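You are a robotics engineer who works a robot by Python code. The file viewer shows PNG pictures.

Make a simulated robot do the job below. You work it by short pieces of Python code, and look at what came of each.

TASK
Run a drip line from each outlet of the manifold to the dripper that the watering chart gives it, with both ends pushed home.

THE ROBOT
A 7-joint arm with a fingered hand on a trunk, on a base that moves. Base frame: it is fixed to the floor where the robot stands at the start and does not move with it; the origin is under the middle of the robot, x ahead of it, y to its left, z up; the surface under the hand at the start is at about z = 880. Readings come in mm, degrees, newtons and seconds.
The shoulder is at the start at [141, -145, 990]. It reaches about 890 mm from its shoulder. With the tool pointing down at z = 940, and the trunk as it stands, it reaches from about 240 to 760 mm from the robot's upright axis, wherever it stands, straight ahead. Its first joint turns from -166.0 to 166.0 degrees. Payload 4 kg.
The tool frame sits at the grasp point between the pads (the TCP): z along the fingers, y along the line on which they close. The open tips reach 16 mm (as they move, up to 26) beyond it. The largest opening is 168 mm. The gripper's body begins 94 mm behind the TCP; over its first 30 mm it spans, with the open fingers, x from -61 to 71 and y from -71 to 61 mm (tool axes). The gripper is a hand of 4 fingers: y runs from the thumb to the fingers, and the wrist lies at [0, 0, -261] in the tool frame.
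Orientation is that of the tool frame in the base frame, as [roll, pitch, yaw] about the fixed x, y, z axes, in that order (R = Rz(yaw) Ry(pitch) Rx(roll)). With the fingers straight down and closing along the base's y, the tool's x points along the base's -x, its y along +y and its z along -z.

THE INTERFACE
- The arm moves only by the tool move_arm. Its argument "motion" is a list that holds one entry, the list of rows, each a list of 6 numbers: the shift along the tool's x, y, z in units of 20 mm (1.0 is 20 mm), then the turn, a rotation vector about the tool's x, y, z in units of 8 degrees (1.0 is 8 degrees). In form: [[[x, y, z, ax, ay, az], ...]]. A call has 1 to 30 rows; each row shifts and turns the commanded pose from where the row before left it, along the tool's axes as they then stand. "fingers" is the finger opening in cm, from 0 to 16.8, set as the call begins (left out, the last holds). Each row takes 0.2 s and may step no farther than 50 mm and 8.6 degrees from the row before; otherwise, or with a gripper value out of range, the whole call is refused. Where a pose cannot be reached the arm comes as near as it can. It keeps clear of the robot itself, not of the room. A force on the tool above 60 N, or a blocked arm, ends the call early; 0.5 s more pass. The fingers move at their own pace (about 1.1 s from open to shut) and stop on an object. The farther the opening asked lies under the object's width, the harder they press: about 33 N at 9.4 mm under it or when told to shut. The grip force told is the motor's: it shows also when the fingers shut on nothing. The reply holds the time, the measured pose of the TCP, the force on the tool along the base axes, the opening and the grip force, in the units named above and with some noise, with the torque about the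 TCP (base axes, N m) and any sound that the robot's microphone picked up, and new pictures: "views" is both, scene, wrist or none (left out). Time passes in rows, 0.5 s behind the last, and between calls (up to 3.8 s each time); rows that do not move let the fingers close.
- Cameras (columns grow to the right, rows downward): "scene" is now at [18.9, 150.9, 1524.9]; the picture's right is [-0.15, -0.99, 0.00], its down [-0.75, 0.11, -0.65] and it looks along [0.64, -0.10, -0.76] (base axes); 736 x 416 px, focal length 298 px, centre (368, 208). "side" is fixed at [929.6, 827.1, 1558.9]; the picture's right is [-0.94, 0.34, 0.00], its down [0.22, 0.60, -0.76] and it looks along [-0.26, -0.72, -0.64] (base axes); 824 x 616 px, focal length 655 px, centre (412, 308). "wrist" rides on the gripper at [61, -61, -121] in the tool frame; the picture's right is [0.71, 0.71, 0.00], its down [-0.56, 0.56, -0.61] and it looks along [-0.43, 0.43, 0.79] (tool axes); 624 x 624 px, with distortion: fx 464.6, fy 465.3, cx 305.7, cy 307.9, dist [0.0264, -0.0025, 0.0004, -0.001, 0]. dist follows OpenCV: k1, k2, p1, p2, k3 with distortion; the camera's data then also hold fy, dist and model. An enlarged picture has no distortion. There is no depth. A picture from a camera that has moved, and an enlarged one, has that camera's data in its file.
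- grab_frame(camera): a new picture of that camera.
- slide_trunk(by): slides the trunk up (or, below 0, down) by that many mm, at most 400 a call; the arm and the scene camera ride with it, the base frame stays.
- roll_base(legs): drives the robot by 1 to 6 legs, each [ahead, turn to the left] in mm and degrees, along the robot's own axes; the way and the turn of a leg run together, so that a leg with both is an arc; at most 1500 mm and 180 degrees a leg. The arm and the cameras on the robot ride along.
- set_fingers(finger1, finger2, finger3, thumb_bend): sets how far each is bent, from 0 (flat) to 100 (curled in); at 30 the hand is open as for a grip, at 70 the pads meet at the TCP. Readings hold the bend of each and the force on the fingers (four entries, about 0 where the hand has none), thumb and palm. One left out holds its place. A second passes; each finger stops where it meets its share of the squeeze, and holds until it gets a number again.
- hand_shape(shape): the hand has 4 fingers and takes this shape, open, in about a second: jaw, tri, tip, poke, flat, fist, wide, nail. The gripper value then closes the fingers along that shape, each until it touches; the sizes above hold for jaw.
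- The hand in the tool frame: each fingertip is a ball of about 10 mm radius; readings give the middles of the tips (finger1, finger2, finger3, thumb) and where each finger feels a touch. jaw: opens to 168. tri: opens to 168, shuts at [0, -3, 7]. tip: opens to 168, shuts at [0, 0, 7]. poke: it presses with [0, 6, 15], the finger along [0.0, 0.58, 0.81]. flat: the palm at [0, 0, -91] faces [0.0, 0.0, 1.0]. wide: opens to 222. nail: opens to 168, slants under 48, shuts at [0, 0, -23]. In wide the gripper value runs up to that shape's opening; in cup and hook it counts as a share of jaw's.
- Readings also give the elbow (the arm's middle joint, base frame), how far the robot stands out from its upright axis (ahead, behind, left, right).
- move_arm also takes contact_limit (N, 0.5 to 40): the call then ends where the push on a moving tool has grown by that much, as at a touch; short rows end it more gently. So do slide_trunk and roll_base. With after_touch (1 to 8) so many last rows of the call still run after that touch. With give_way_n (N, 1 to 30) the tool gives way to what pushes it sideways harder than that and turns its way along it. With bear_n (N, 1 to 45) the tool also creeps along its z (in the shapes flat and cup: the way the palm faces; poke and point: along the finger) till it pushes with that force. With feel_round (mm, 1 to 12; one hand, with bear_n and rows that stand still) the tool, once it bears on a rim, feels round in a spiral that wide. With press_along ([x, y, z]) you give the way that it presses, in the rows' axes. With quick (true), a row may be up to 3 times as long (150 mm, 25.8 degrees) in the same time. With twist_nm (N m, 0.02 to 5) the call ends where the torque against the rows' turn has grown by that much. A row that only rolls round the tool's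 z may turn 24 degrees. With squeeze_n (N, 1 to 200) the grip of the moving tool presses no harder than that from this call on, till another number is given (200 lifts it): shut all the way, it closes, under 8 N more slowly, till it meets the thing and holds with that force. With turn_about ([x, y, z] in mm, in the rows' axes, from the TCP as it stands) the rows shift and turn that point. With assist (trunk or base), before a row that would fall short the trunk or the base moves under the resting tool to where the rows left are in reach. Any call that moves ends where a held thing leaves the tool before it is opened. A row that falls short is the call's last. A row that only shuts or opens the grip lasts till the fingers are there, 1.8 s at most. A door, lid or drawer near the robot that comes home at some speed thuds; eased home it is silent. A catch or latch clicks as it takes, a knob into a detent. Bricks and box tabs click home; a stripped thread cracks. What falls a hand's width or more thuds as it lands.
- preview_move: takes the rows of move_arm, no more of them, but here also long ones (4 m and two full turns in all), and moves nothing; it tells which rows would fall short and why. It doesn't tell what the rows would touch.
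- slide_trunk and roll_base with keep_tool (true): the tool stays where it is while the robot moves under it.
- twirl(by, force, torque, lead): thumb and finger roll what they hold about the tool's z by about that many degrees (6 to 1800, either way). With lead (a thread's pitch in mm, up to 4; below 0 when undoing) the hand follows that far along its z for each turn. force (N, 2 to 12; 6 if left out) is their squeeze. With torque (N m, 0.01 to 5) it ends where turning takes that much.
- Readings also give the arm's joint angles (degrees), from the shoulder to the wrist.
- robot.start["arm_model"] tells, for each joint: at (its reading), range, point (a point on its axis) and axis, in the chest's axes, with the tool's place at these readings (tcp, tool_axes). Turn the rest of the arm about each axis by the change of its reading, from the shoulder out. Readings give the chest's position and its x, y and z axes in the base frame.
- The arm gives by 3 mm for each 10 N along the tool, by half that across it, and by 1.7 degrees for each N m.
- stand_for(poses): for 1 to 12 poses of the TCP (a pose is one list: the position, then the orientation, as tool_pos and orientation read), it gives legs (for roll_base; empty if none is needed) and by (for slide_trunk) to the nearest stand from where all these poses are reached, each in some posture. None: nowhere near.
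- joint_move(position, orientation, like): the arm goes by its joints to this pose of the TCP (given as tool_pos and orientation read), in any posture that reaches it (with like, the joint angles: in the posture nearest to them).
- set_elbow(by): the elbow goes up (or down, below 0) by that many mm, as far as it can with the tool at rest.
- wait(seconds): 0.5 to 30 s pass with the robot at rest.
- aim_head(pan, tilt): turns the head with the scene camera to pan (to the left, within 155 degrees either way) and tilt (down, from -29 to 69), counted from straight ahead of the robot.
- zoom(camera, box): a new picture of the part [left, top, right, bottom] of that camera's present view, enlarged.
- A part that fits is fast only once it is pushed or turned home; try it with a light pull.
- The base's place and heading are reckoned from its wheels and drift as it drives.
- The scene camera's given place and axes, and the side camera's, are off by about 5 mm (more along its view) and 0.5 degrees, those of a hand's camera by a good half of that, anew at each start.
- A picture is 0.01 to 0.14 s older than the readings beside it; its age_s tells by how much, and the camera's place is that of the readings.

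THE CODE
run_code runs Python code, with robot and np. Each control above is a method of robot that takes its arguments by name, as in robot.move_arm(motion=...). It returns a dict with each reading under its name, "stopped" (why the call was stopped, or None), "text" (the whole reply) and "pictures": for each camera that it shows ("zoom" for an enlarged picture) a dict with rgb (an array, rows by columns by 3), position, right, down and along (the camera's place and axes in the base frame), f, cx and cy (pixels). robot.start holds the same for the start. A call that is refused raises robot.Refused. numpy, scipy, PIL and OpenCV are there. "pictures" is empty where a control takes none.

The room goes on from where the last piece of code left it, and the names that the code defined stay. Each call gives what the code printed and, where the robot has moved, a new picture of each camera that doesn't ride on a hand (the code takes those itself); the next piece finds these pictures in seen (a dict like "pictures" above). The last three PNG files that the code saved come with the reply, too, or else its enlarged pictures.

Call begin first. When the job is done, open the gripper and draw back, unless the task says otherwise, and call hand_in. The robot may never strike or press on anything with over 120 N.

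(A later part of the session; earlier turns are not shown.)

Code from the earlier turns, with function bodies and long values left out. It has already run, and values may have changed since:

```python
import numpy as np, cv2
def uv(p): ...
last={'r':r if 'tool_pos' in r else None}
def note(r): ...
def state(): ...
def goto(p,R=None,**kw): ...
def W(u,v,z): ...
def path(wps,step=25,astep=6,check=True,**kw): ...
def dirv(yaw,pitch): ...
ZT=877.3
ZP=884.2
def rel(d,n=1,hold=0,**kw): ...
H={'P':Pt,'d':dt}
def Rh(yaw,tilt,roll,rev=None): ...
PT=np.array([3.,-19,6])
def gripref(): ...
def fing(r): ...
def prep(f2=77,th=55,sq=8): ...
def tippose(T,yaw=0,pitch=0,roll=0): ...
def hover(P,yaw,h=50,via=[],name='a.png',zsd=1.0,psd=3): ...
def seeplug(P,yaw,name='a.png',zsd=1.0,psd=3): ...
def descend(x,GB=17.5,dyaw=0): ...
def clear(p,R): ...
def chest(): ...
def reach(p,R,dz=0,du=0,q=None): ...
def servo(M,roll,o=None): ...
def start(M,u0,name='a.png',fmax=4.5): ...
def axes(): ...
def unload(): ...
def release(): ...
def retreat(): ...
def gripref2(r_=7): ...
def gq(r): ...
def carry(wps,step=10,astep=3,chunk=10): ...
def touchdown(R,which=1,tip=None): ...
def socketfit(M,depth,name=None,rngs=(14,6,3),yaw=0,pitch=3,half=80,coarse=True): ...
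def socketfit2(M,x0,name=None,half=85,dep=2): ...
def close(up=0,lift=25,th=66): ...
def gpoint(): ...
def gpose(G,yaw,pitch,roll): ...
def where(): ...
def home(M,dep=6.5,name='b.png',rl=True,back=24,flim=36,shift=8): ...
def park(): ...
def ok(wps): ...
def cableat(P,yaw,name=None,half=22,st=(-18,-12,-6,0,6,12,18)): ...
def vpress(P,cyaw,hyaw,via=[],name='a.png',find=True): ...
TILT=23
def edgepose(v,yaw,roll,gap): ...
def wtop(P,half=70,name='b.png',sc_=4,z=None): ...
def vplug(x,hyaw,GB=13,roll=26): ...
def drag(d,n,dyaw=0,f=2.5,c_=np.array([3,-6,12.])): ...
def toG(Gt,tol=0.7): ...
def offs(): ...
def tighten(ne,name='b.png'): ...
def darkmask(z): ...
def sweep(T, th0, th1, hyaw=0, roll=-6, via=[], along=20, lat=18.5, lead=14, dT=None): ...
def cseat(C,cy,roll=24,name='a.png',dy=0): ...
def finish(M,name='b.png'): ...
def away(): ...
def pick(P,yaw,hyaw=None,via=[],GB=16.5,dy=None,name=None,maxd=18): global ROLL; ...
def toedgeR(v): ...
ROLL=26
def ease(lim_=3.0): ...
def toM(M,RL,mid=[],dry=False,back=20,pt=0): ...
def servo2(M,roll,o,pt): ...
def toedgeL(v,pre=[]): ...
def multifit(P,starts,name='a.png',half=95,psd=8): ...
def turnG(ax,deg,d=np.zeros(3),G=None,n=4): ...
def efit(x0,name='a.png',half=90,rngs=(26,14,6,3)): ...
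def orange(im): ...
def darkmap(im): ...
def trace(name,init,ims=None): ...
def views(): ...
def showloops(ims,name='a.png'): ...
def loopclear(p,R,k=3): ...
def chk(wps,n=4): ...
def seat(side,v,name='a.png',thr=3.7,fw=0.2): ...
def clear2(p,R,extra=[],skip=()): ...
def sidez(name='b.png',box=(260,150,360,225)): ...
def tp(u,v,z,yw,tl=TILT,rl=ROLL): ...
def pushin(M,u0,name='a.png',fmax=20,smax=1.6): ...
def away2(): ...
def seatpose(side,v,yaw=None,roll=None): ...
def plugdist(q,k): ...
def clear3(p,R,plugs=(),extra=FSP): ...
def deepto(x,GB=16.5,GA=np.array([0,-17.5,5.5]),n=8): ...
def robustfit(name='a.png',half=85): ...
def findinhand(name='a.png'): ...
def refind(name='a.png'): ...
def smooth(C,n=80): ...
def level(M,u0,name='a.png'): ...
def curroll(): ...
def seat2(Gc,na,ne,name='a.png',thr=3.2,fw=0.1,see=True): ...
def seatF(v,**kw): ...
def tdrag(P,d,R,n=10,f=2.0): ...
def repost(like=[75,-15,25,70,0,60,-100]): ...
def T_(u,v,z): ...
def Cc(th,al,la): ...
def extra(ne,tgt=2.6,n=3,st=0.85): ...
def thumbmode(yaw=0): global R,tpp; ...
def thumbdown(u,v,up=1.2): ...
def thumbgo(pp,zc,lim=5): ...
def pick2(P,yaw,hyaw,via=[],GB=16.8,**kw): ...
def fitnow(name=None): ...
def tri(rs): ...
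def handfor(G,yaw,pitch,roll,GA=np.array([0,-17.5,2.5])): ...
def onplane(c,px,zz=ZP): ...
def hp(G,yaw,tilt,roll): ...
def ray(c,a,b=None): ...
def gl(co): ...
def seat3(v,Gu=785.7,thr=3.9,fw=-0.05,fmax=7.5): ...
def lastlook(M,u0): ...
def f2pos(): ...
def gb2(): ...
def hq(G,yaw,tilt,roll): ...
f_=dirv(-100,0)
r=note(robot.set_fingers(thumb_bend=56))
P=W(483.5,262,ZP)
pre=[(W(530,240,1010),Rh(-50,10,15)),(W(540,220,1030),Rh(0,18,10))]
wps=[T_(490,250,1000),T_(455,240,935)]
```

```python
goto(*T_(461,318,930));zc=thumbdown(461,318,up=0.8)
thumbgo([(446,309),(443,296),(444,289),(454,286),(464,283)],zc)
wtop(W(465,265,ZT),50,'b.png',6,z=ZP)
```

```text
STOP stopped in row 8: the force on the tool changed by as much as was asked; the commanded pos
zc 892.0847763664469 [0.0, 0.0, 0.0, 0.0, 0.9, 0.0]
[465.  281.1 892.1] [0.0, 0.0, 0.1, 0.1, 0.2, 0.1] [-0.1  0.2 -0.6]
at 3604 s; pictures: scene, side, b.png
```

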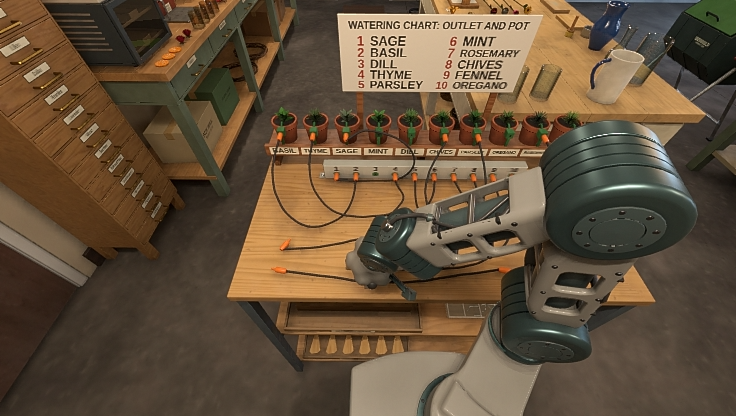

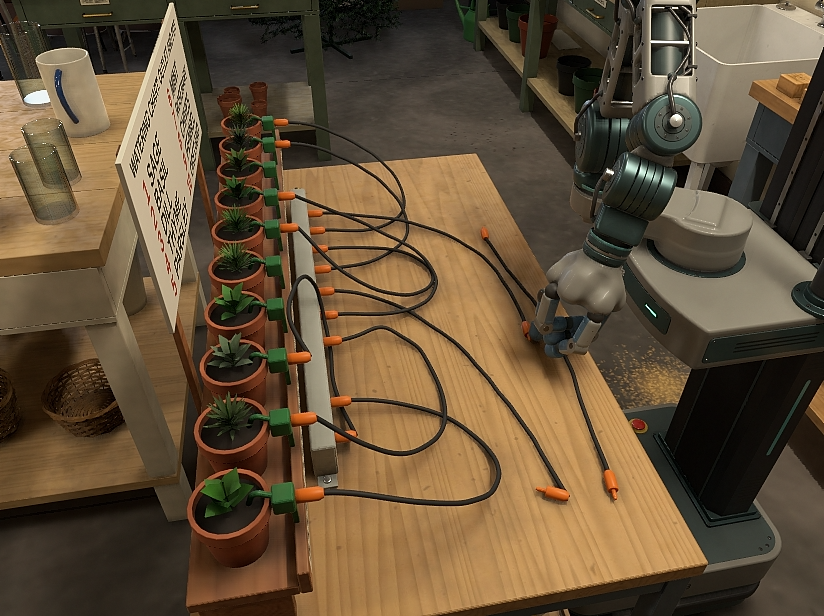

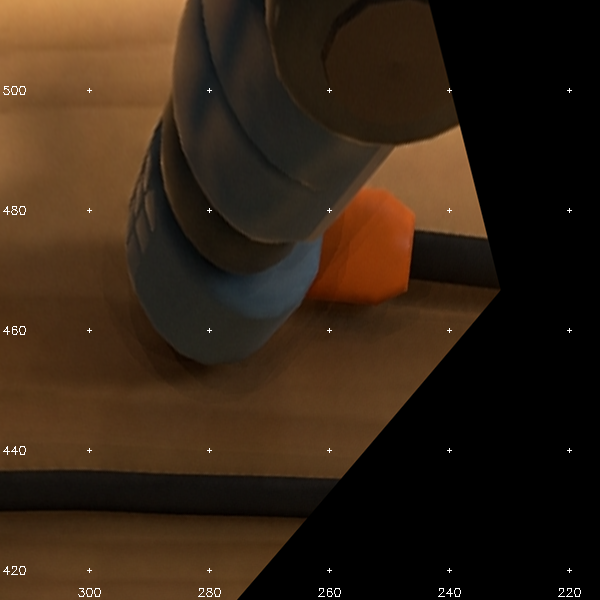

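```python
thumbgo([(476,274),(490,259),(501,246)],zc)
wtop(W(490,240,ZT),50,'b.png',6,z=ZP);sidez('c.png',(440,270,600,390))
```

```text
[499.7 246.8 893.5] [0.1, 0.0, 0.0, 0.1, 0.3, 0.0] [-0.5 -0.8  0.7]
at 3607 s; pictures: scene, side, b.png, c.png
```

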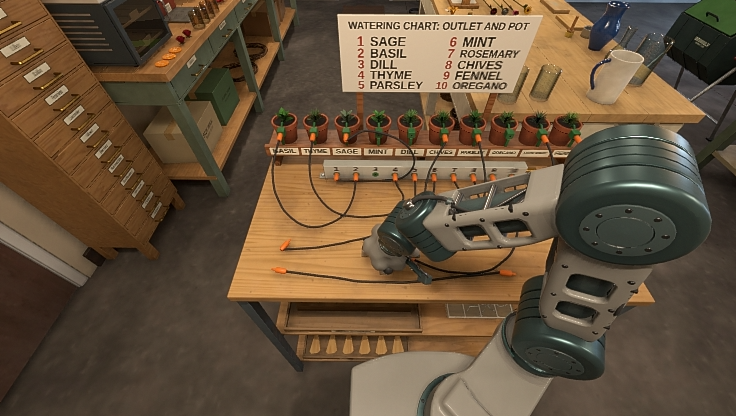

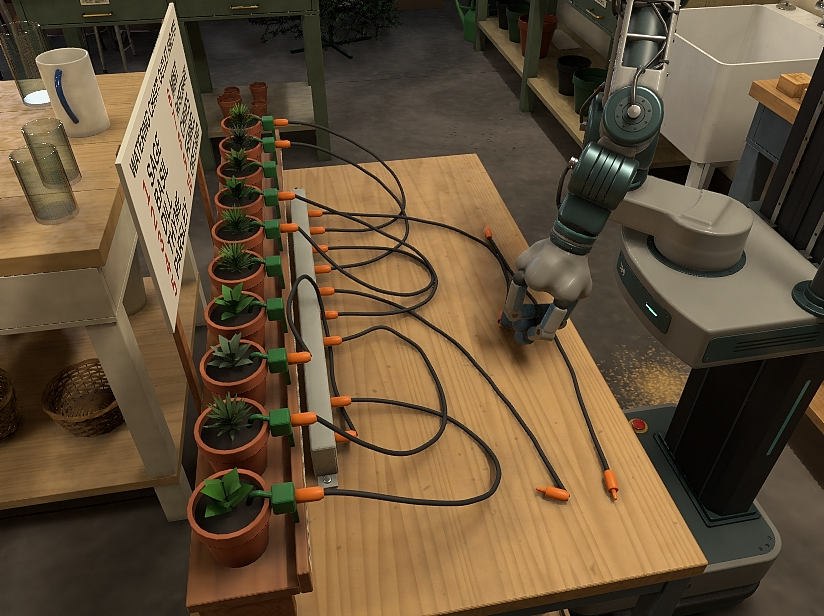

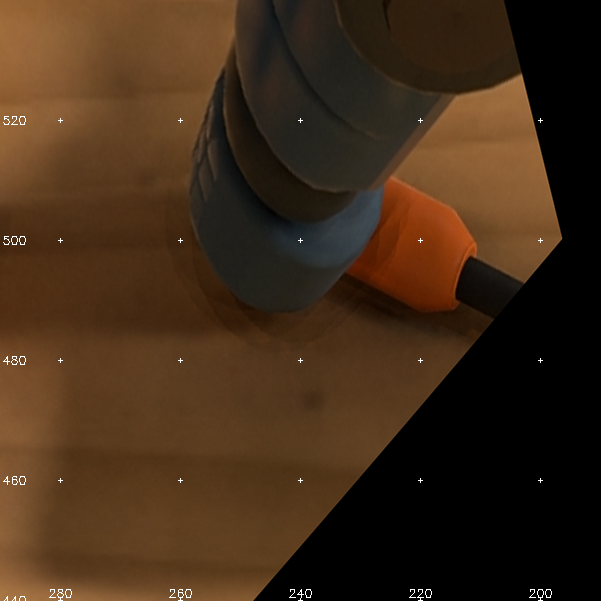

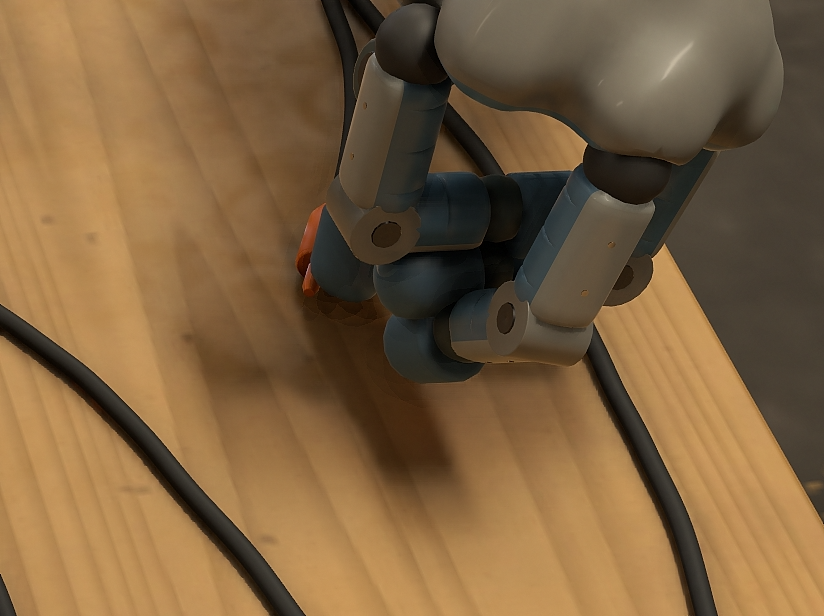

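```python
rel(W(-2,2,0),1);rel([0,0,42],3);goto(*T_(470,205,938));state()
wtop(W(485,235,ZT),70,'a.png',4,z=ZP-2);note(robot.wait(seconds=8));wtop(W(485,235,ZT),70,'b.png',4,z=ZP-2);sidez('c.png',(400,200,620,365))
```

```text
at 3618 s; pictures: scene, side, a.png, b.png, c.png
```

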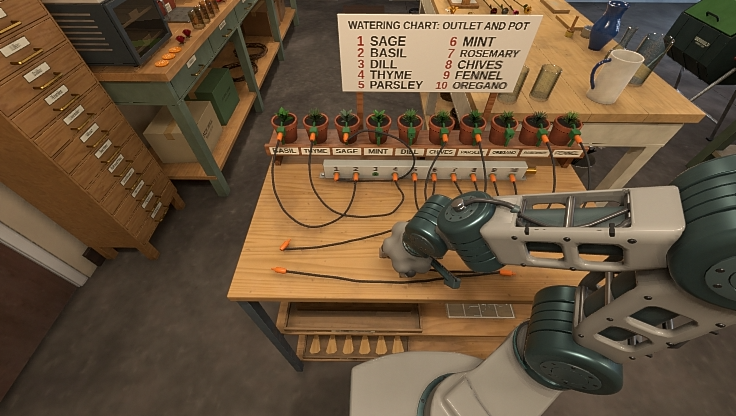

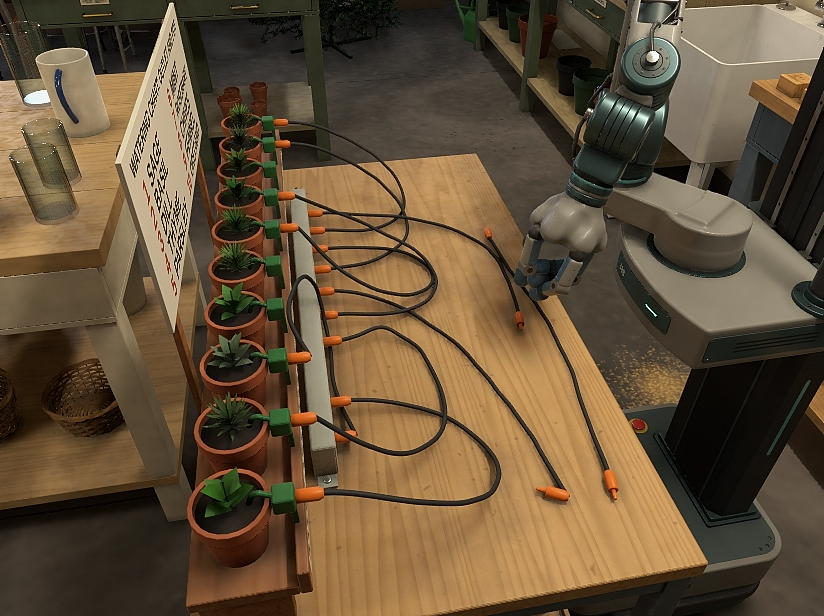

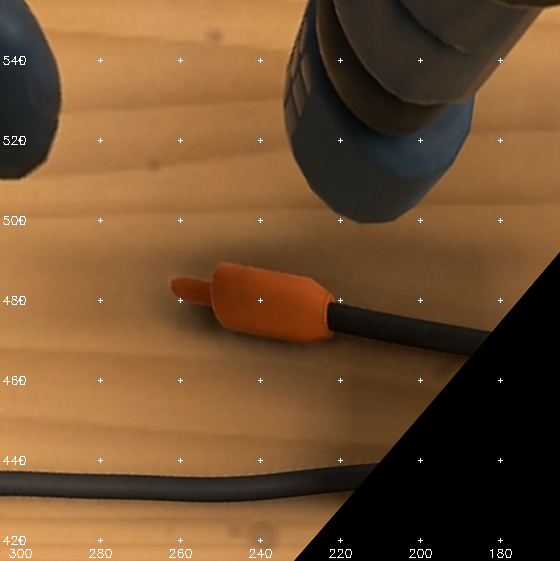

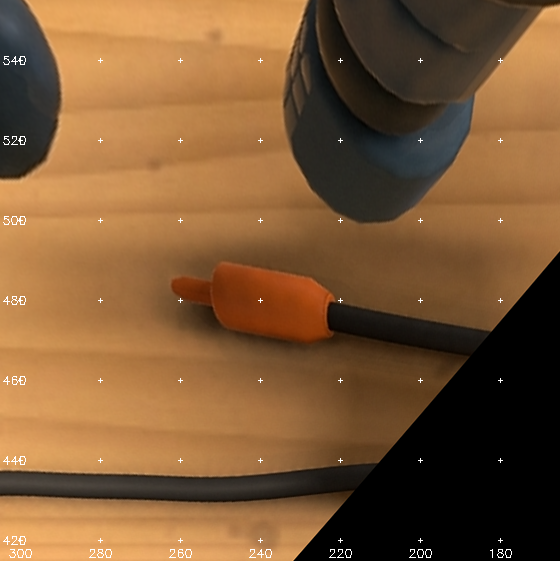

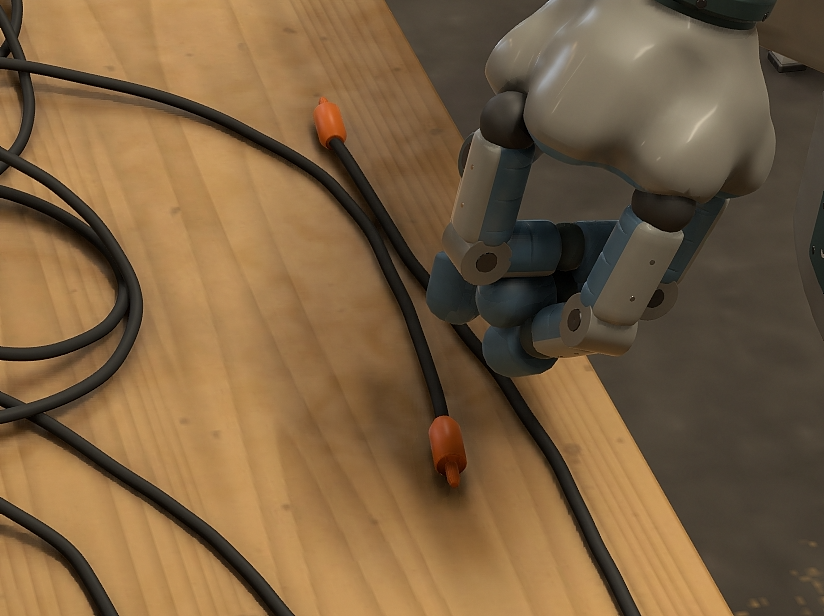

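```python
rel([0,0,25],2);prep(78,56,8);P=W(477.5,236,ZP);R1=Rh(71,TILT,ROLL);v2=[(W(510,240,990),Rh(40,22,15))]
t=ok(v2+[(P-8*dirv(71,0)+[0,0,50]-R1@PT,R1),(P-R1@gripref(),R1)]);print(t)
if t=='OK':
    o=pick2(P,79,71,via=v2,GB=17.0)
    for v in (-30,-45,-60):
        wps=[gpose(W(530,170,940),70,8,26),gpose(W(620,40,985),70,14,28),gpose(W(720,v,975),72,14,33),gpose(W(784,v,953),80,12,41)]
        print(v);chk(wps)
```

```text
would fall short: row 5, 6 (row 5: joint 2, 4 at its end (1 is at the shoulder); short by 11.0 mm and 4.0 degrees; the last pose is in reach with the trunk moved by -150.0 mm; with assist the robot looks for a place from which the
at 3622 s; pictures: scene, side
```

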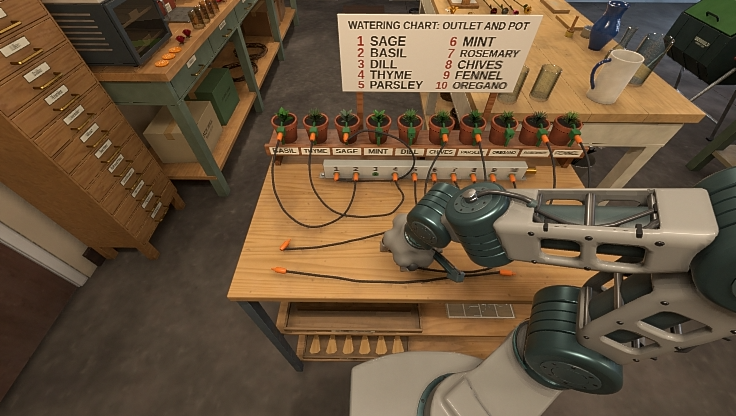

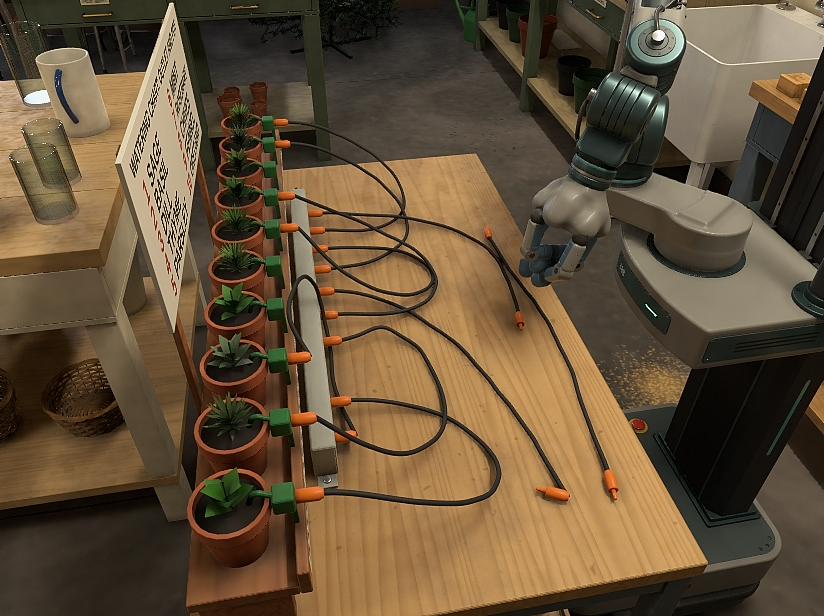

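```python
print(last['r']['joint angles'])
for nm,v2 in (('a',[(W(560,260,1010),Rh(10,18,15)),(W(545,280,990),Rh(45,20,22))]),('b',[(W(520,260,970),Rh(0,20,24)),(W(510,260,960),Rh(40,20,26))]),('c',[])):
  for hy in (61,66,71):
    R1=Rh(hy,TILT,ROLL)
    print(nm,hy,ok(v2+[(P-8*dirv(hy,0)+[0,0,50]-R1@PT,R1)])[:120],'|',ok(v2+[(P+[0,0,30]-R1@gripref(),R1),(P-R1@gripref(),R1)])[:120])
```

```text
[54.6, -118.2, -10.9, 137.6, 19.1, 37.0, -41.1]
a 61 would fall short: row 7 (row 7: joint 2, 4 at its end (1 is at the shoulder); short by 16.0 mm and 2.0 degrees; the last | would fall short: row 8, 9 (row 8: joint 2, 4 at its end (1 is at the shoulder); short by 14.0 mm and 2.0 degrees; the l
a 66 would fall short: row 7 (row 7: joint 2, 4 at its end (1 is at the shoulder); short by 16.0 mm and 3.0 degrees; the last | would fall short: row 8, 9 (row 8: joint 2, 4 at its end (1 is at the shoulder); short by 14.0 mm and 2.0 degrees; the l
a 71 would fall short: row 7 (row 7: joint 2, 4 at its end (1 is at the shoulder); short by 12.0 mm and 2.0 degrees; the last | would fall short: row 8, 9 (row 8: joint 2, 4 at its end (1 is at the shoulder); short by 11.0 mm and 2.0 degrees; the l
b 61 would fall short: row 7 (row 7: joint 2, 4 at its end (1 is at the shoulder); short by 16.0 mm and 5.0 degrees; the last | would fall short: row 7, 8 (row 7: joint 2, 4 at its end (1 is at the shoulder); short by 15.0 mm and 4.0 degrees; the l
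b 66 would fall short: row 7 (row 7: joint 2, 4 at its end (1 is at the shoulder); short by 17.0 mm and 7.0 degrees; the last | would fall short: row 7, 8 (row 7: joint 2, 4 at its end (1 is at the shoulder); short by 17.0 mm and 6.0 degrees; the l
b 71 would fall short: row 8 (row 8: joint 2, 4 at its end (1 is at the shoulder); short by 17.0 mm and 8.0 degrees; the last | would fall short: row 8, 9 (row 8: joint 2, 4 at its end (1 is at the shoulder); short by 18.0 mm and 7.0 degrees; the l
c 61 would fall short: row 4 (row 4: joint 2, 4 at its end (1 is at the shoulder); short by 10.0 mm and 11.0 degrees; the las | would fall short: row 4, 5 (row 4: joint 2, 4 at its end (1 is at the shoulder); short by 12.0 mm and 9.0 degrees; the l
c 66 would fall short: row 5 (row 5: joint 2, 4 at its end (1 is at the shoulder); short by 11.0 mm and 12.0 degrees; the las | would fall short: row 5, 6 (row 5: joint 2, 4 at its end (1 is at the shoulder); short by 13.0 mm and 11.0 degrees; the 
c 71 would fall short: row 5 (row 5: joint 2, 4 at its end (1 is at the shoulder); short by 8.0 mm and 10.0 degrees; the last | would fall short: row 5, 6 (row 5: joint 2, 4 at its end (1 is at the shoulder); short by 11.0 mm and 10.0 degrees; the
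at 3622 s; pictures: scene, side
```

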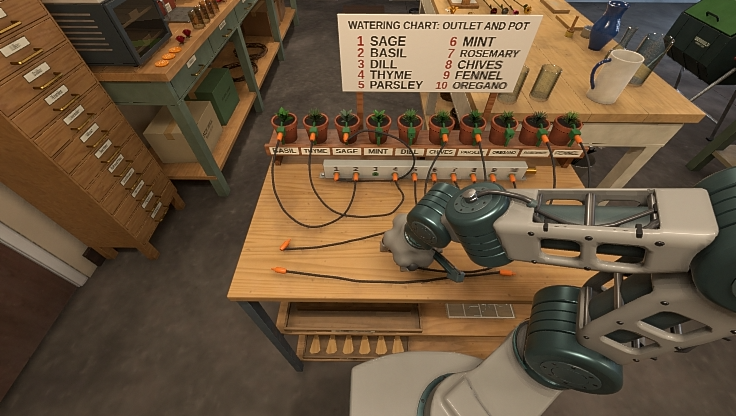

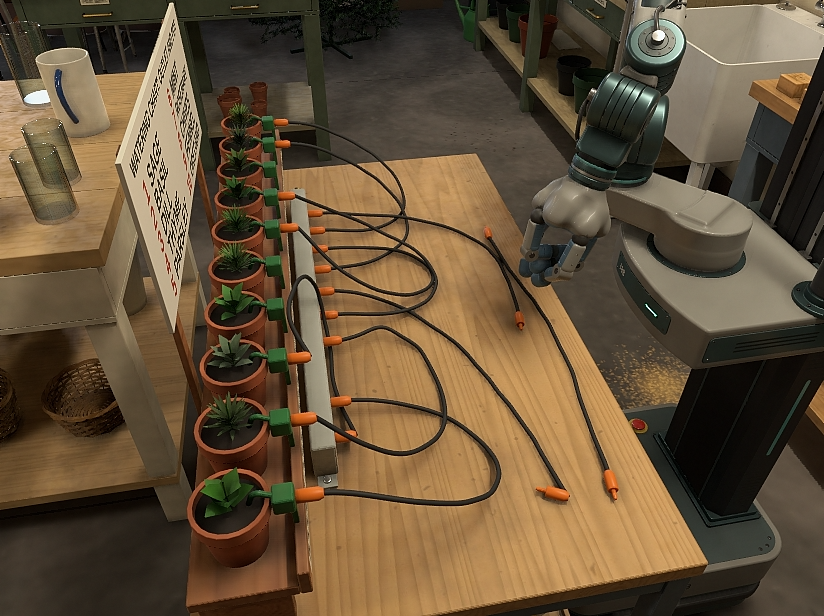

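```python
for tl in (18,14,10):
  for hy in (71,79):
    R1=Rh(hy,tl,ROLL);v2=[(W(520,260,990),Rh(40,tl,15))]
    print(tl,hy,ok(v2+[(P-8*dirv(hy,0)+[0,0,50]-R1@PT,R1),(P-R1@gripref(),R1),(P+W(50,-60,55)-R1@gripref(),R1)])[:150],clear(P+[0,0,7]-R1@gripref(),R1))
```

```text
18 71 would fall short: row 6 (row 6: joint 2, 4 at its end (1 is at the shoulder); short by 54.0 mm and 0.0 degrees; another posture of the arm reaches the (8.5, (0, 46, -38), 'table')
18 79 OK (8.5, (0, 46, -38), 'table')
14 71 OK (8.7, (0, 46, -38), 'table')
14 79 OK (8.7, (0, 46, -38), 'table')
10 71 OK (8.8, (0, 46, -38), 'table')
10 79 OK (8.8, (0, 46, -38), 'table')
at 3622 s; pictures: scene, side
```

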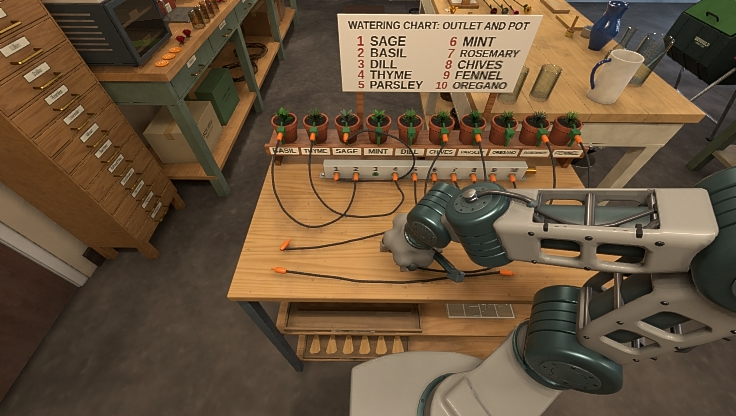

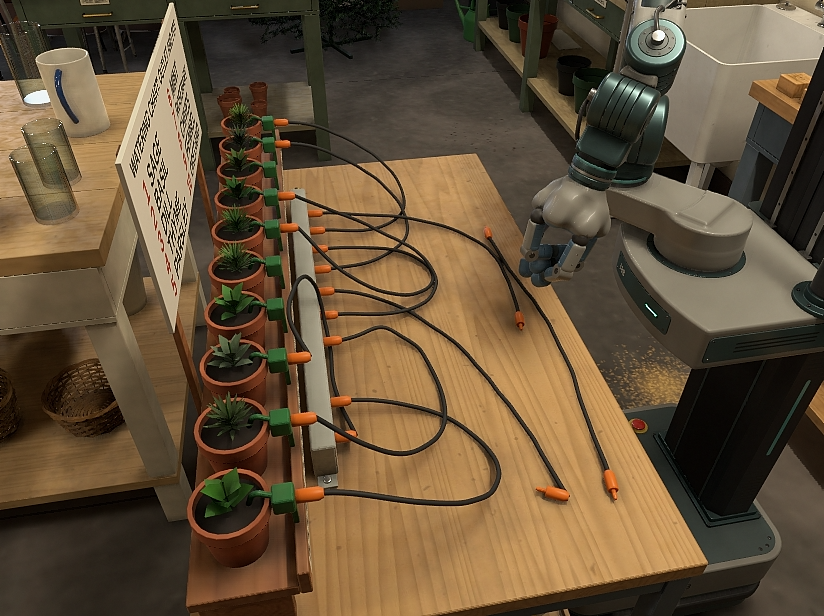

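```python
TILT=13
try:
    o=pick2(P,79,77,via=[(W(520,260,990),Rh(40,13,15))],GB=15.8)
finally: TILT=23
print(last['r']['joint angles'])
for v in (-30,-45,-60):
    wps=[gpose(W(535,205,935),74,2,26),gpose(W(630,70,990),70,12,28),gpose(W(720,v,980),72,16,33),gpose(W(784,v,953),80,16,41)]
    print(v);chk(wps)
```

```text
plug [482.  248.2 884.8] [79.5  0.2] q 0.89 157 158 j [65.3, -134.3, -2.9, 145.7, 25.5, 19.1, -107.2]
dy -2 (282.0, (0, -58, -45), 'manifold') OK
STOP stopped in row 14: the force on the tool changed by as much as was asked; the commanded po
err [1.9 0.9 5.8] [0.1, 0.1, 0.0, 0.0, 0.0, 0.0]
b 77.0 56.0 tips [-4.3, -5.0] [-39.2, 6.3] ff 0.1 0.0 touch [None, None] None F [0.3 1.  1.6]
b 77.0 64.0 tips [-4.3, -5.0] [-28.2, 9.8] ff 2.5 8.9 touch [[-0.8, -7.8, -0.3], [4.0, -27.8, 18.1]] 27.6 F [ 2.3 -1.2  7. ]
b 77.0 64.0 tips [-3.0, -3.9] [-25.8, 9.2] ff 6.3 5.7 touch [[-1.7, -7.1, 2.7], [-0.6, -18.6, 7.6]] 12.5 F [-0.2  0.6  0.1]
gq [-4.1  6.6]
fit 98 100 tries 1 yaw,pitch [76.5  3.1] G [  0.  -12.2   9.5] GB 13.3 offs 7.0 d [-0.98, 0.07, 0.16]
  f2 [464.2 237.7 915. ] th [489.9 232.7 913.3] G [478.3 236.3 907.2] [  0.  -12.2   9.5]
offs 7.0
[69.5, -134.2, 3.9, 143.3, 23.1, 13.2, -108.5]
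-30
    ((40.6, (0, 46, -38), 'table'), (80, 'c6', (0, -24, 11)))
    ((73.8, (0, 46, -38), 'table'), (62, 'c5', (0, -24, 11)))
    ((95.8, (0, 46, -38), 'table'), (21, 'c5', (0, -24, 11)))
    ((37.6, (0, -58, -45), 'drip'), (5, 'c5', (-40, 0, -42)))
OK
-45
    ((40.6, (0, 46, -38), 'table'), (80, 'c6', (0, -24, 11)))
    ((73.8, (0, 46, -38), 'table'), (62, 'c5', (0, -24, 11)))
    ((95.8, (0, 46, -38), 'table'), (28, 'c5', (0, -24, 11)))
    ((37.6, (0, -58, -45), 'drip'), (15, 'c5', (-40, 0, -42)))
OK
-60
    ((40.6, (0, 46, -38), 'table'), (80, 'c6', (0, -24, 11)))
    ((73.8, (0, 46, -38), 'table'), (62, 'c5', (0, -24, 11)))
    ((95.8, (0, 46, -38), 'table'), (31, 'c5', (0, -24, 11)))
    ((37.6, (0, -58, -45), 'drip'), (28, 'c5', (-40, 0, -42)))
OK
at 3636 s; pictures: scene, side, a.png
```

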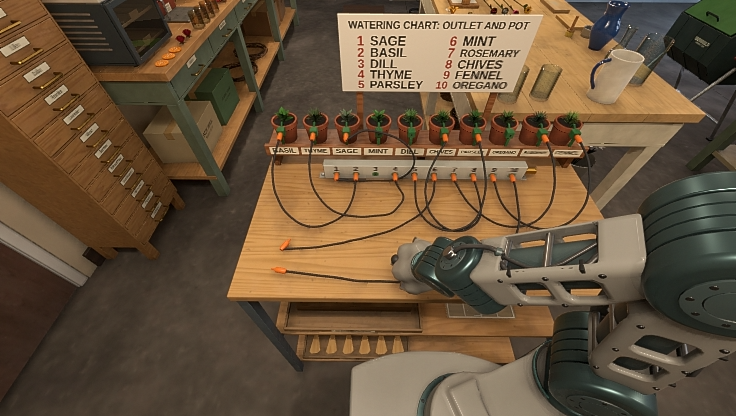

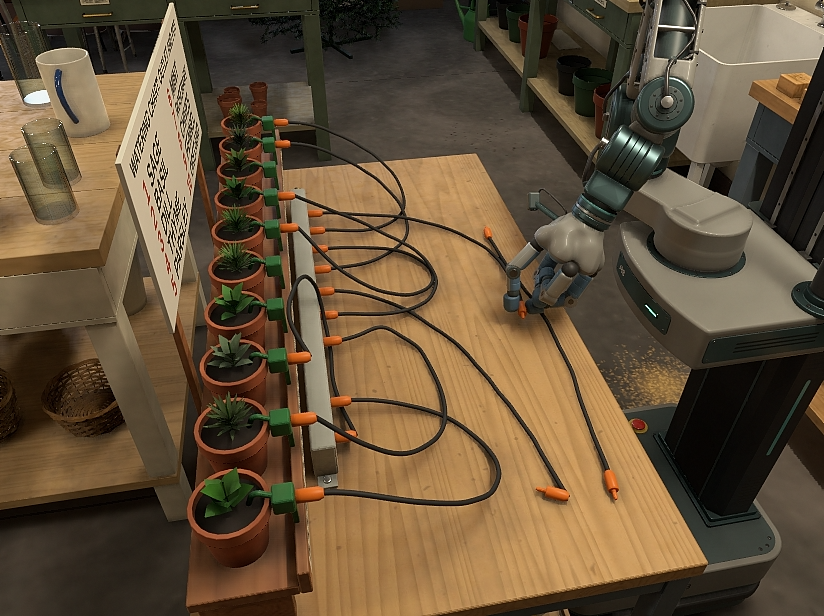

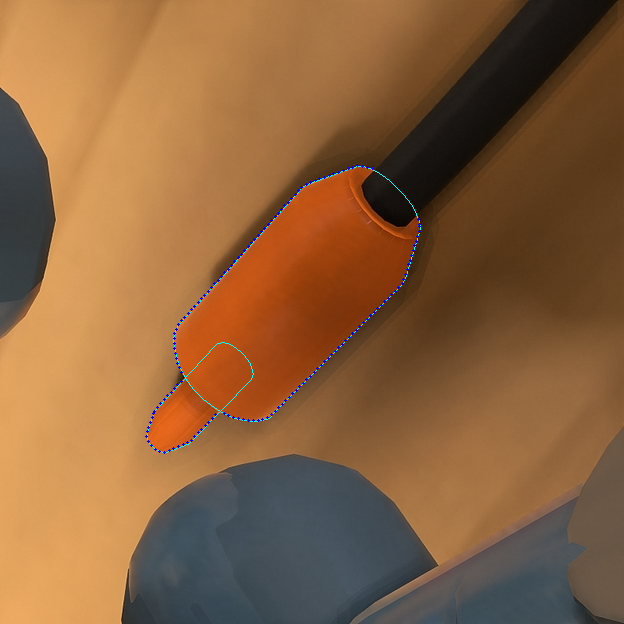

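```python
v=-58
wps=[gpose(W(535,205,935),70,2,26),gpose(W(630,70,985),55,12,28),gpose(W(700,-35,985),52,16,31),gpose(W(745,v,965),56,15,36),gpose(W(784,v,953),62,14,40)]
if chk(wps):
    carry(wps[:4]);state();o=fitnow();print(np.round(H['d'],2).tolist());sidez('c.png',(270,140,530,335))
```

```text
((40.6, (0, 46, -38), 'table'), (81, 'c6', (0, -24, 11)))
    ((72.4, (0, 46, -38), 'table'), (61, 'c5', (0, -24, 11)))
    ((103.3, (0, 46, -38), 'table'), (34, 'c5', (0, -24, 11)))
    ((70.4, (-16, 0, -25), 'manifold'), (23, 'c5', (0, 46, -38)))
    ((35.5, (-16, 0, -25), 'manifold'), (14, 'c5', (-40, 0, -42)))
OK
  c [560.  205.  944.9] ff 6.1 5.6 12.5 [-5.2  5.4] F [ 0.3  0.1 -0.3]
  c [614.7 127.5 975.8] ff 6.3 5.6 13.0 [-3.5  6.7] F [ 0.4 -0.1 -0.5]
  c [670.4  46.2 990.8] ff 6.3 5.5 12.7 [-4.1  7.8] F [-0.1  0.3  0.3]
  c [728.1 -25.2 985.6] ff 5.9 5.3 12.7 [-3.3  8.4] F [ 0.   0.3 -1.8]
  c [759.1 -39.3 971.6] ff 6.0 5.1 14.2 [-2.4 11.2] F [ 0.2 -0.2 -0.3]
   G [  0.  -10.6  11.6] offs 8.9 GB 13.5 107 [52.  17.2] b 76.0 65.0 [-2.1, -2.5] [-25.1, 8.8] ff 6.0 5.0 [-0.5 -0.4  0.3]
[-0.99, -0.0, 0.17]
at 3648 s; pictures: scene, side, c.png
```

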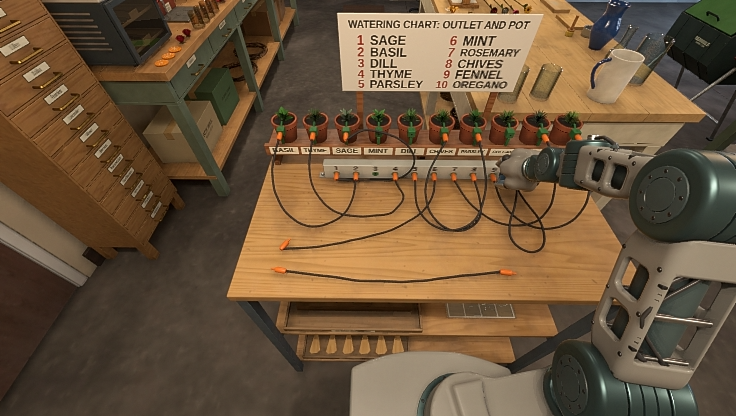

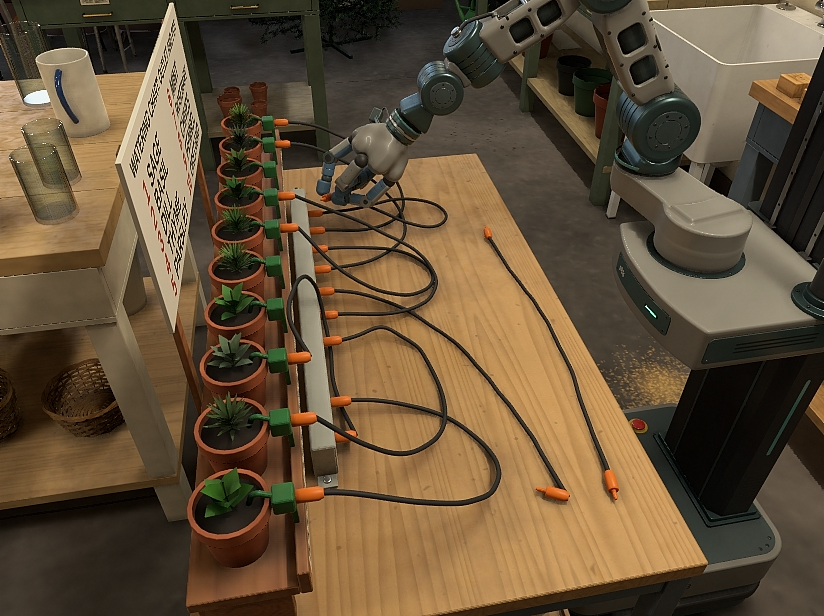

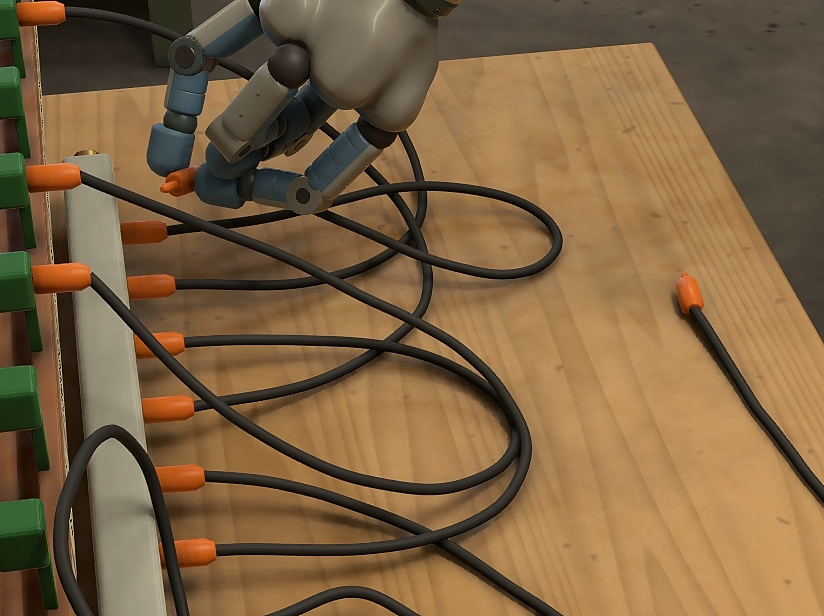

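```python
carry([wps[4]]); state(); fitnow('a.png')
```

```text
c [797.1 -36.4 958.6] ff 6.4 4.6 14.0 [-1.9  8.8] F [0.2 0.5 0. ]
   G [  0.  -10.1  13.1] offs 10.5 GB 13.0 87 [50.7  8.1] b 76.0 65.0 [-2.1, -2.5] [-24.2, 8.3] ff 5.0 4.9 [ 0.2  0.3 -0.5]
at 3655 s; pictures: scene, side, a.png
```

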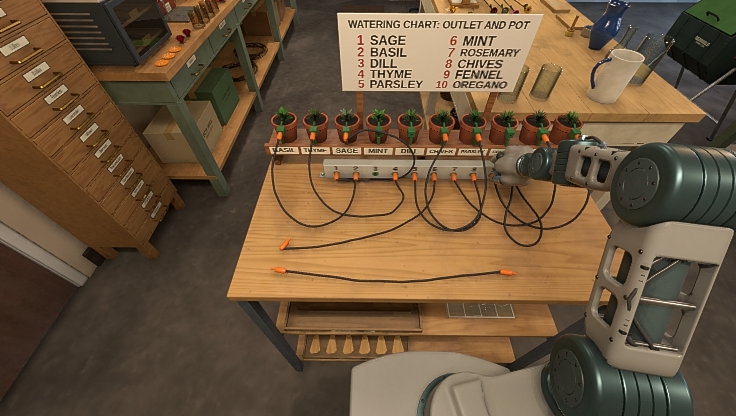

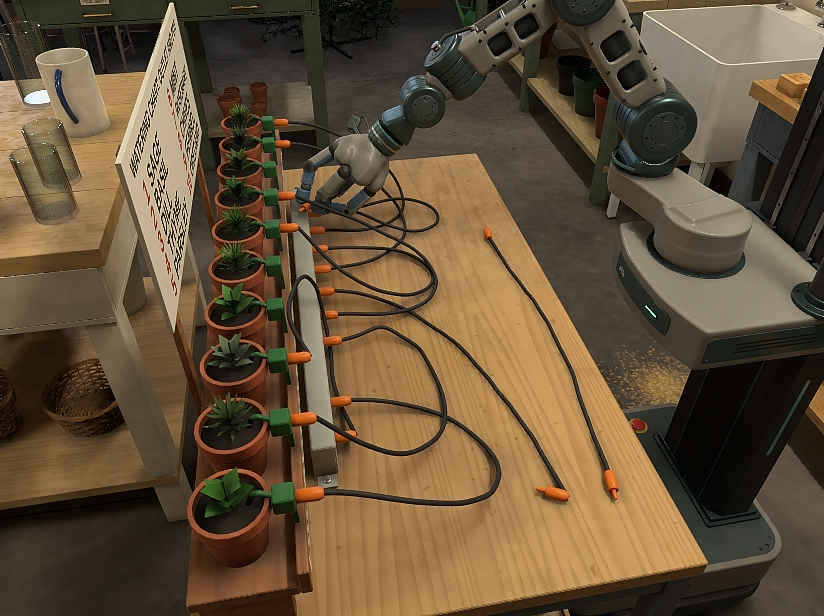

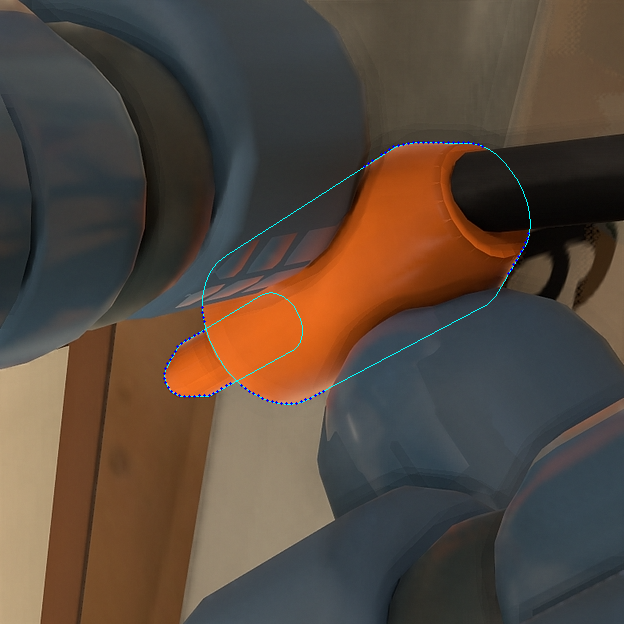

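```python
ne=seat3(v,Gu=785.2,thr=3.5); state()
```

```text
STOP stopped in row 9: the force on the tool changed by as much as was asked; the commanded pos
   G [  0.  -10.1  14.5] offs 11.9 GB 12.8 70 [45.5  2.2] b 76.0 65.0 [-1.4, -3.2] [-24.2, 8.3] ff 5.7 5.4 [-0.1  0.4  1.3]
  f2 [767.2 -53.  947.9] th [788.4 -65.8 953.9] G [785.1 -57.8 941.1] [  0.  -10.1  14.5]
   G [  0.  -10.   14.1] offs 11.6 GB 13.0 77 [44.   5.2] b 76.0 65.0 [-1.4, -3.2] [-24.2, 8.3] ff 3.0 4.0 [-0.9 -1.2  2.8]
   G [  0.  -10.4  14. ] offs 11.3 GB 13.0 75 [43.8  5.1] b 76.0 65.0 [-1.4, -3.2] [-24.8, 8.7] ff 2.6 4.6 [-0.5 -1.3  4.1]
   G [  0.  -11.2  12.5] offs 9.8 GB 13.6 91 [44.3 10.7] b 76.0 64.0 [-2.0, -3.5] [-24.8, 8.7] ff 2.6 3.5 [-0.1 -0.4  2.9]
   G [  0.  -11.2  12.6] offs 9.8 GB 13.6 91 [44.3 10.9] b 76.0 64.0 [-2.0, -3.5] [-24.8, 8.7] ff 2.5 3.5 [-0.4  0.7  3. ]
   G [  0.  -11.5  12. ] offs 9.6 GB 13.9 87 [44.9 11.6] b 76.0 64.0 [-2.6, -4.6] [-25.7, 9.4] ff 2.5 4.0 [-0.6  0.5  5. ]
   G [  0.  -11.6  11.6] offs 9.2 GB 13.9 89 [45.1 11.3] b 76.0 64.0 [-2.6, -4.6] [-25.7, 9.4] ff 3.8 4.4 [-1.4 -0.9  5.1]
   G [  0.  -11.7  11.3] offs 8.9 GB 13.9 90 [45.2 11.2] b 76.0 64.0 [-2.6, -4.6] [-25.7, 9.4] ff 4.2 4.6 [-2.1 -0.5  4.8]
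   G [  0.  -13.1   7.4] offs 5.6 GB 14.6 96 [50.  18.2] b 77.0 64.0 [-2.6, -4.6] [-27.4, 8.8] ff 4.5 3.4 [-1.4  0.3  4. ]
   G [  0.  -12.9   7.8] offs 6.0 GB 15.0 111 [50.3 20.7] b 77.0 64.0 [-2.6, -4.6] [-27.4, 8.8] ff 5.6 3.5 [-3.5  0.5  4.8]
   G [  0.  -13.3   7.1] offs 5.2 GB 15.3 115 [51.7 23.1] b 77.0 64.0 [-2.6, -4.6] [-27.4, 8.8] ff 5.7 3.6 [-2.5  0.1  5. ]
   G [  0.  -13.7   6.3] offs 4.3 GB 15.4 122 [53.1 26. ] b 77.0 64.0 [-2.6, -4.6] [-27.4, 8.8] ff 5.5 4.0 [-2.8 -0.2  4.1]
   G [  0.  -13.7   6.1] offs 4.1 GB 15.5 130 [53.7 26.7] b 77.0 64.0 [-2.6, -4.6] [-27.4, 8.8] ff 6.6 4.1 [-3.7  0.9  3.8]
  f2 [767.1 -53.7 940.3] th [791.3 -66.7 946.8] G [781.2 -59.9 939.9] [  0.  -13.7   6.1]
[-0.98, -0.18, 0.07]
at 3680 s; pictures: scene, side, a.png
```

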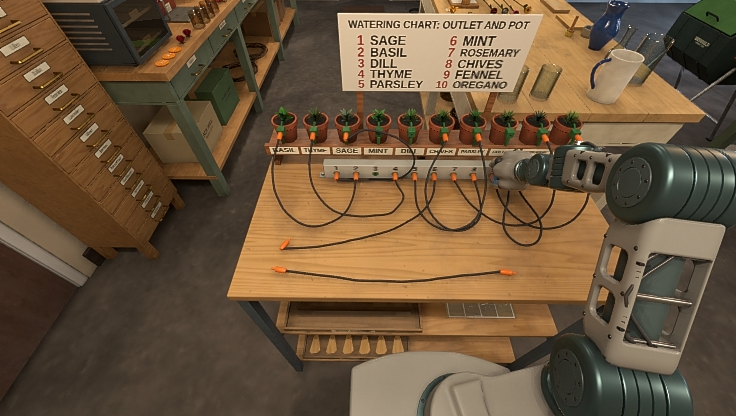

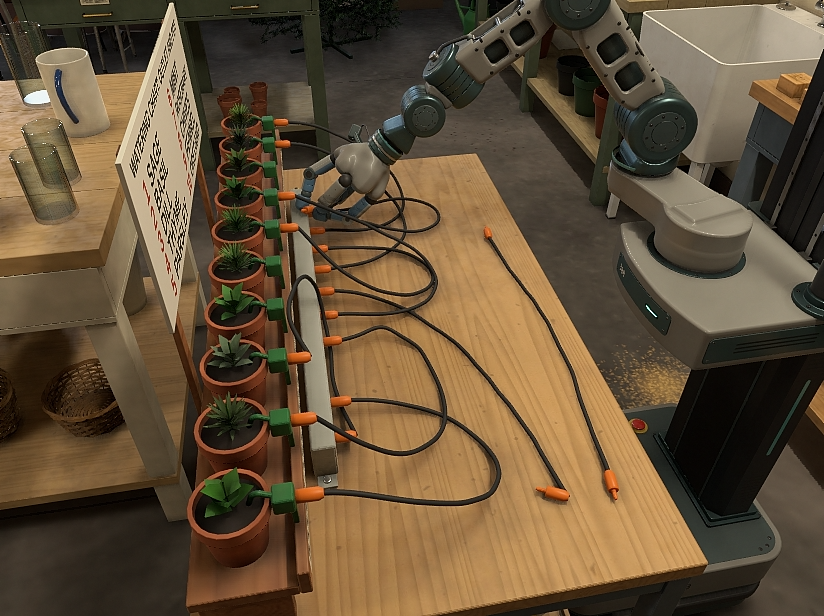

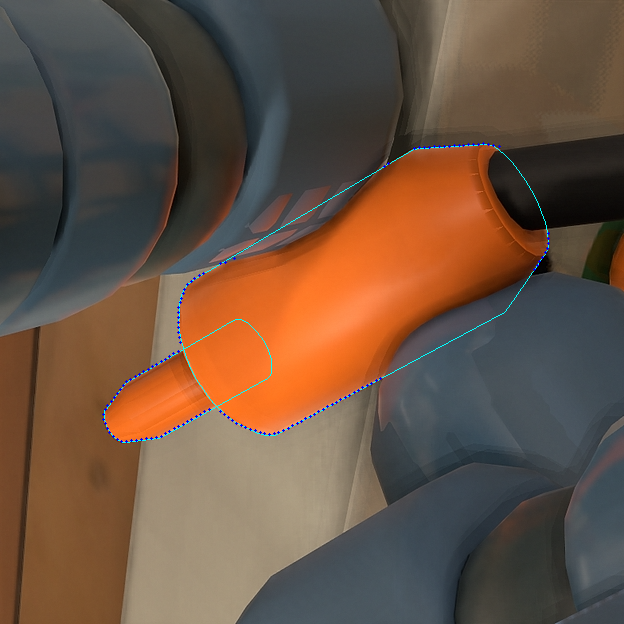

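```python
r=rel(-0.7*ne,1,hold=2);o=fitnow()
ne=W(-0.25,0,0.968); ease(); o=tighten(ne); state(); o=fitnow('a.png'); print(np.round(H['d'],2))
```

```text
G [  0.  -14.3   5.5] offs 3.3 GB 15.4 139 [54.3 28.1] b 77.0 63.0 [-2.7, -4.5] [-28.0, 9.2] ff 5.2 4.7 [-5.1  1.   5.2]
eased [-2.7  0.3  2.7]
b 78.0 63.0 tips [-6.1, -4.7] [-30.1, 9.0] ff 7.7 4.7 touch [[0.9, -10.1, -0.7], [-1.1, -22.4, 7.7]] 15.0 F [-3.7  1.2  2.3]
b 77.0 65.0 tips [-3.9, -5.1] [-28.3, 10.9] ff 5.1 6.9 touch [[1.0, -9.2, -1.2], [0.6, -24.8, 12.8]] 21.0 F [-3.   0.5  4.4]
b 77.0 66.0 tips [-3.9, -5.1] [-27.1, 12.0] ff 5.8 8.8 touch [[0.9, -8.0, -0.7], [1.3, -23.8, 14.1]] 21.7 F [-1.1  1.2  4.1]
b 77.0 66.0 tips [-3.9, -5.1] [-26.3, 12.1] ff 10.0 12.0 touch [[1.1, -8.3, 1.7], [1.4, -22.2, 11.1]] 16.8 F [ 0.3 -0.2  4.4]
b 77.0 66.0 tips [-2.9, -3.7] [-24.9, 11.4] ff 10.8 10.4 touch [[1.7, -6.8, 2.1], [-1.4, -19.4, 9.5]] 14.9 F [-0.4 -0.5  0.6]
b 76.0 67.0 tips [-1.7, -3.1] [-24.9, 11.4] ff 10.7 10.0 touch [[0.8, -6.0, 2.0], [-1.3, -18.0, 9.2]] 14.2 F [ 0.3 -0.4 -0.2]
fit 108 110 tries 1 yaw,pitch [57.9 30.6] G [  0.  -12.1   7.9] GB 15.4 offs 3.8 d [-0.99, -0.17, -0.02]
  f2 [765.5 -51.7 952.8] th [789.2 -64.7 957. ] G [779.3 -57.9 951.4] [  0.  -12.1   7.9]
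gq [-4.3  5.1] offs 3.8
   G [  0.  -11.8   8.3] offs 4.2 GB 15.4 120 [58.9 30.1] b 76.0 67.0 [-2.2, -2.9] [-24.5, 11.5] ff 10.7 9.4 [0.2 1.  0.1]
[-1.  -0.1 -0. ]
at 3695 s; pictures: scene, side, b.png, a.png
```

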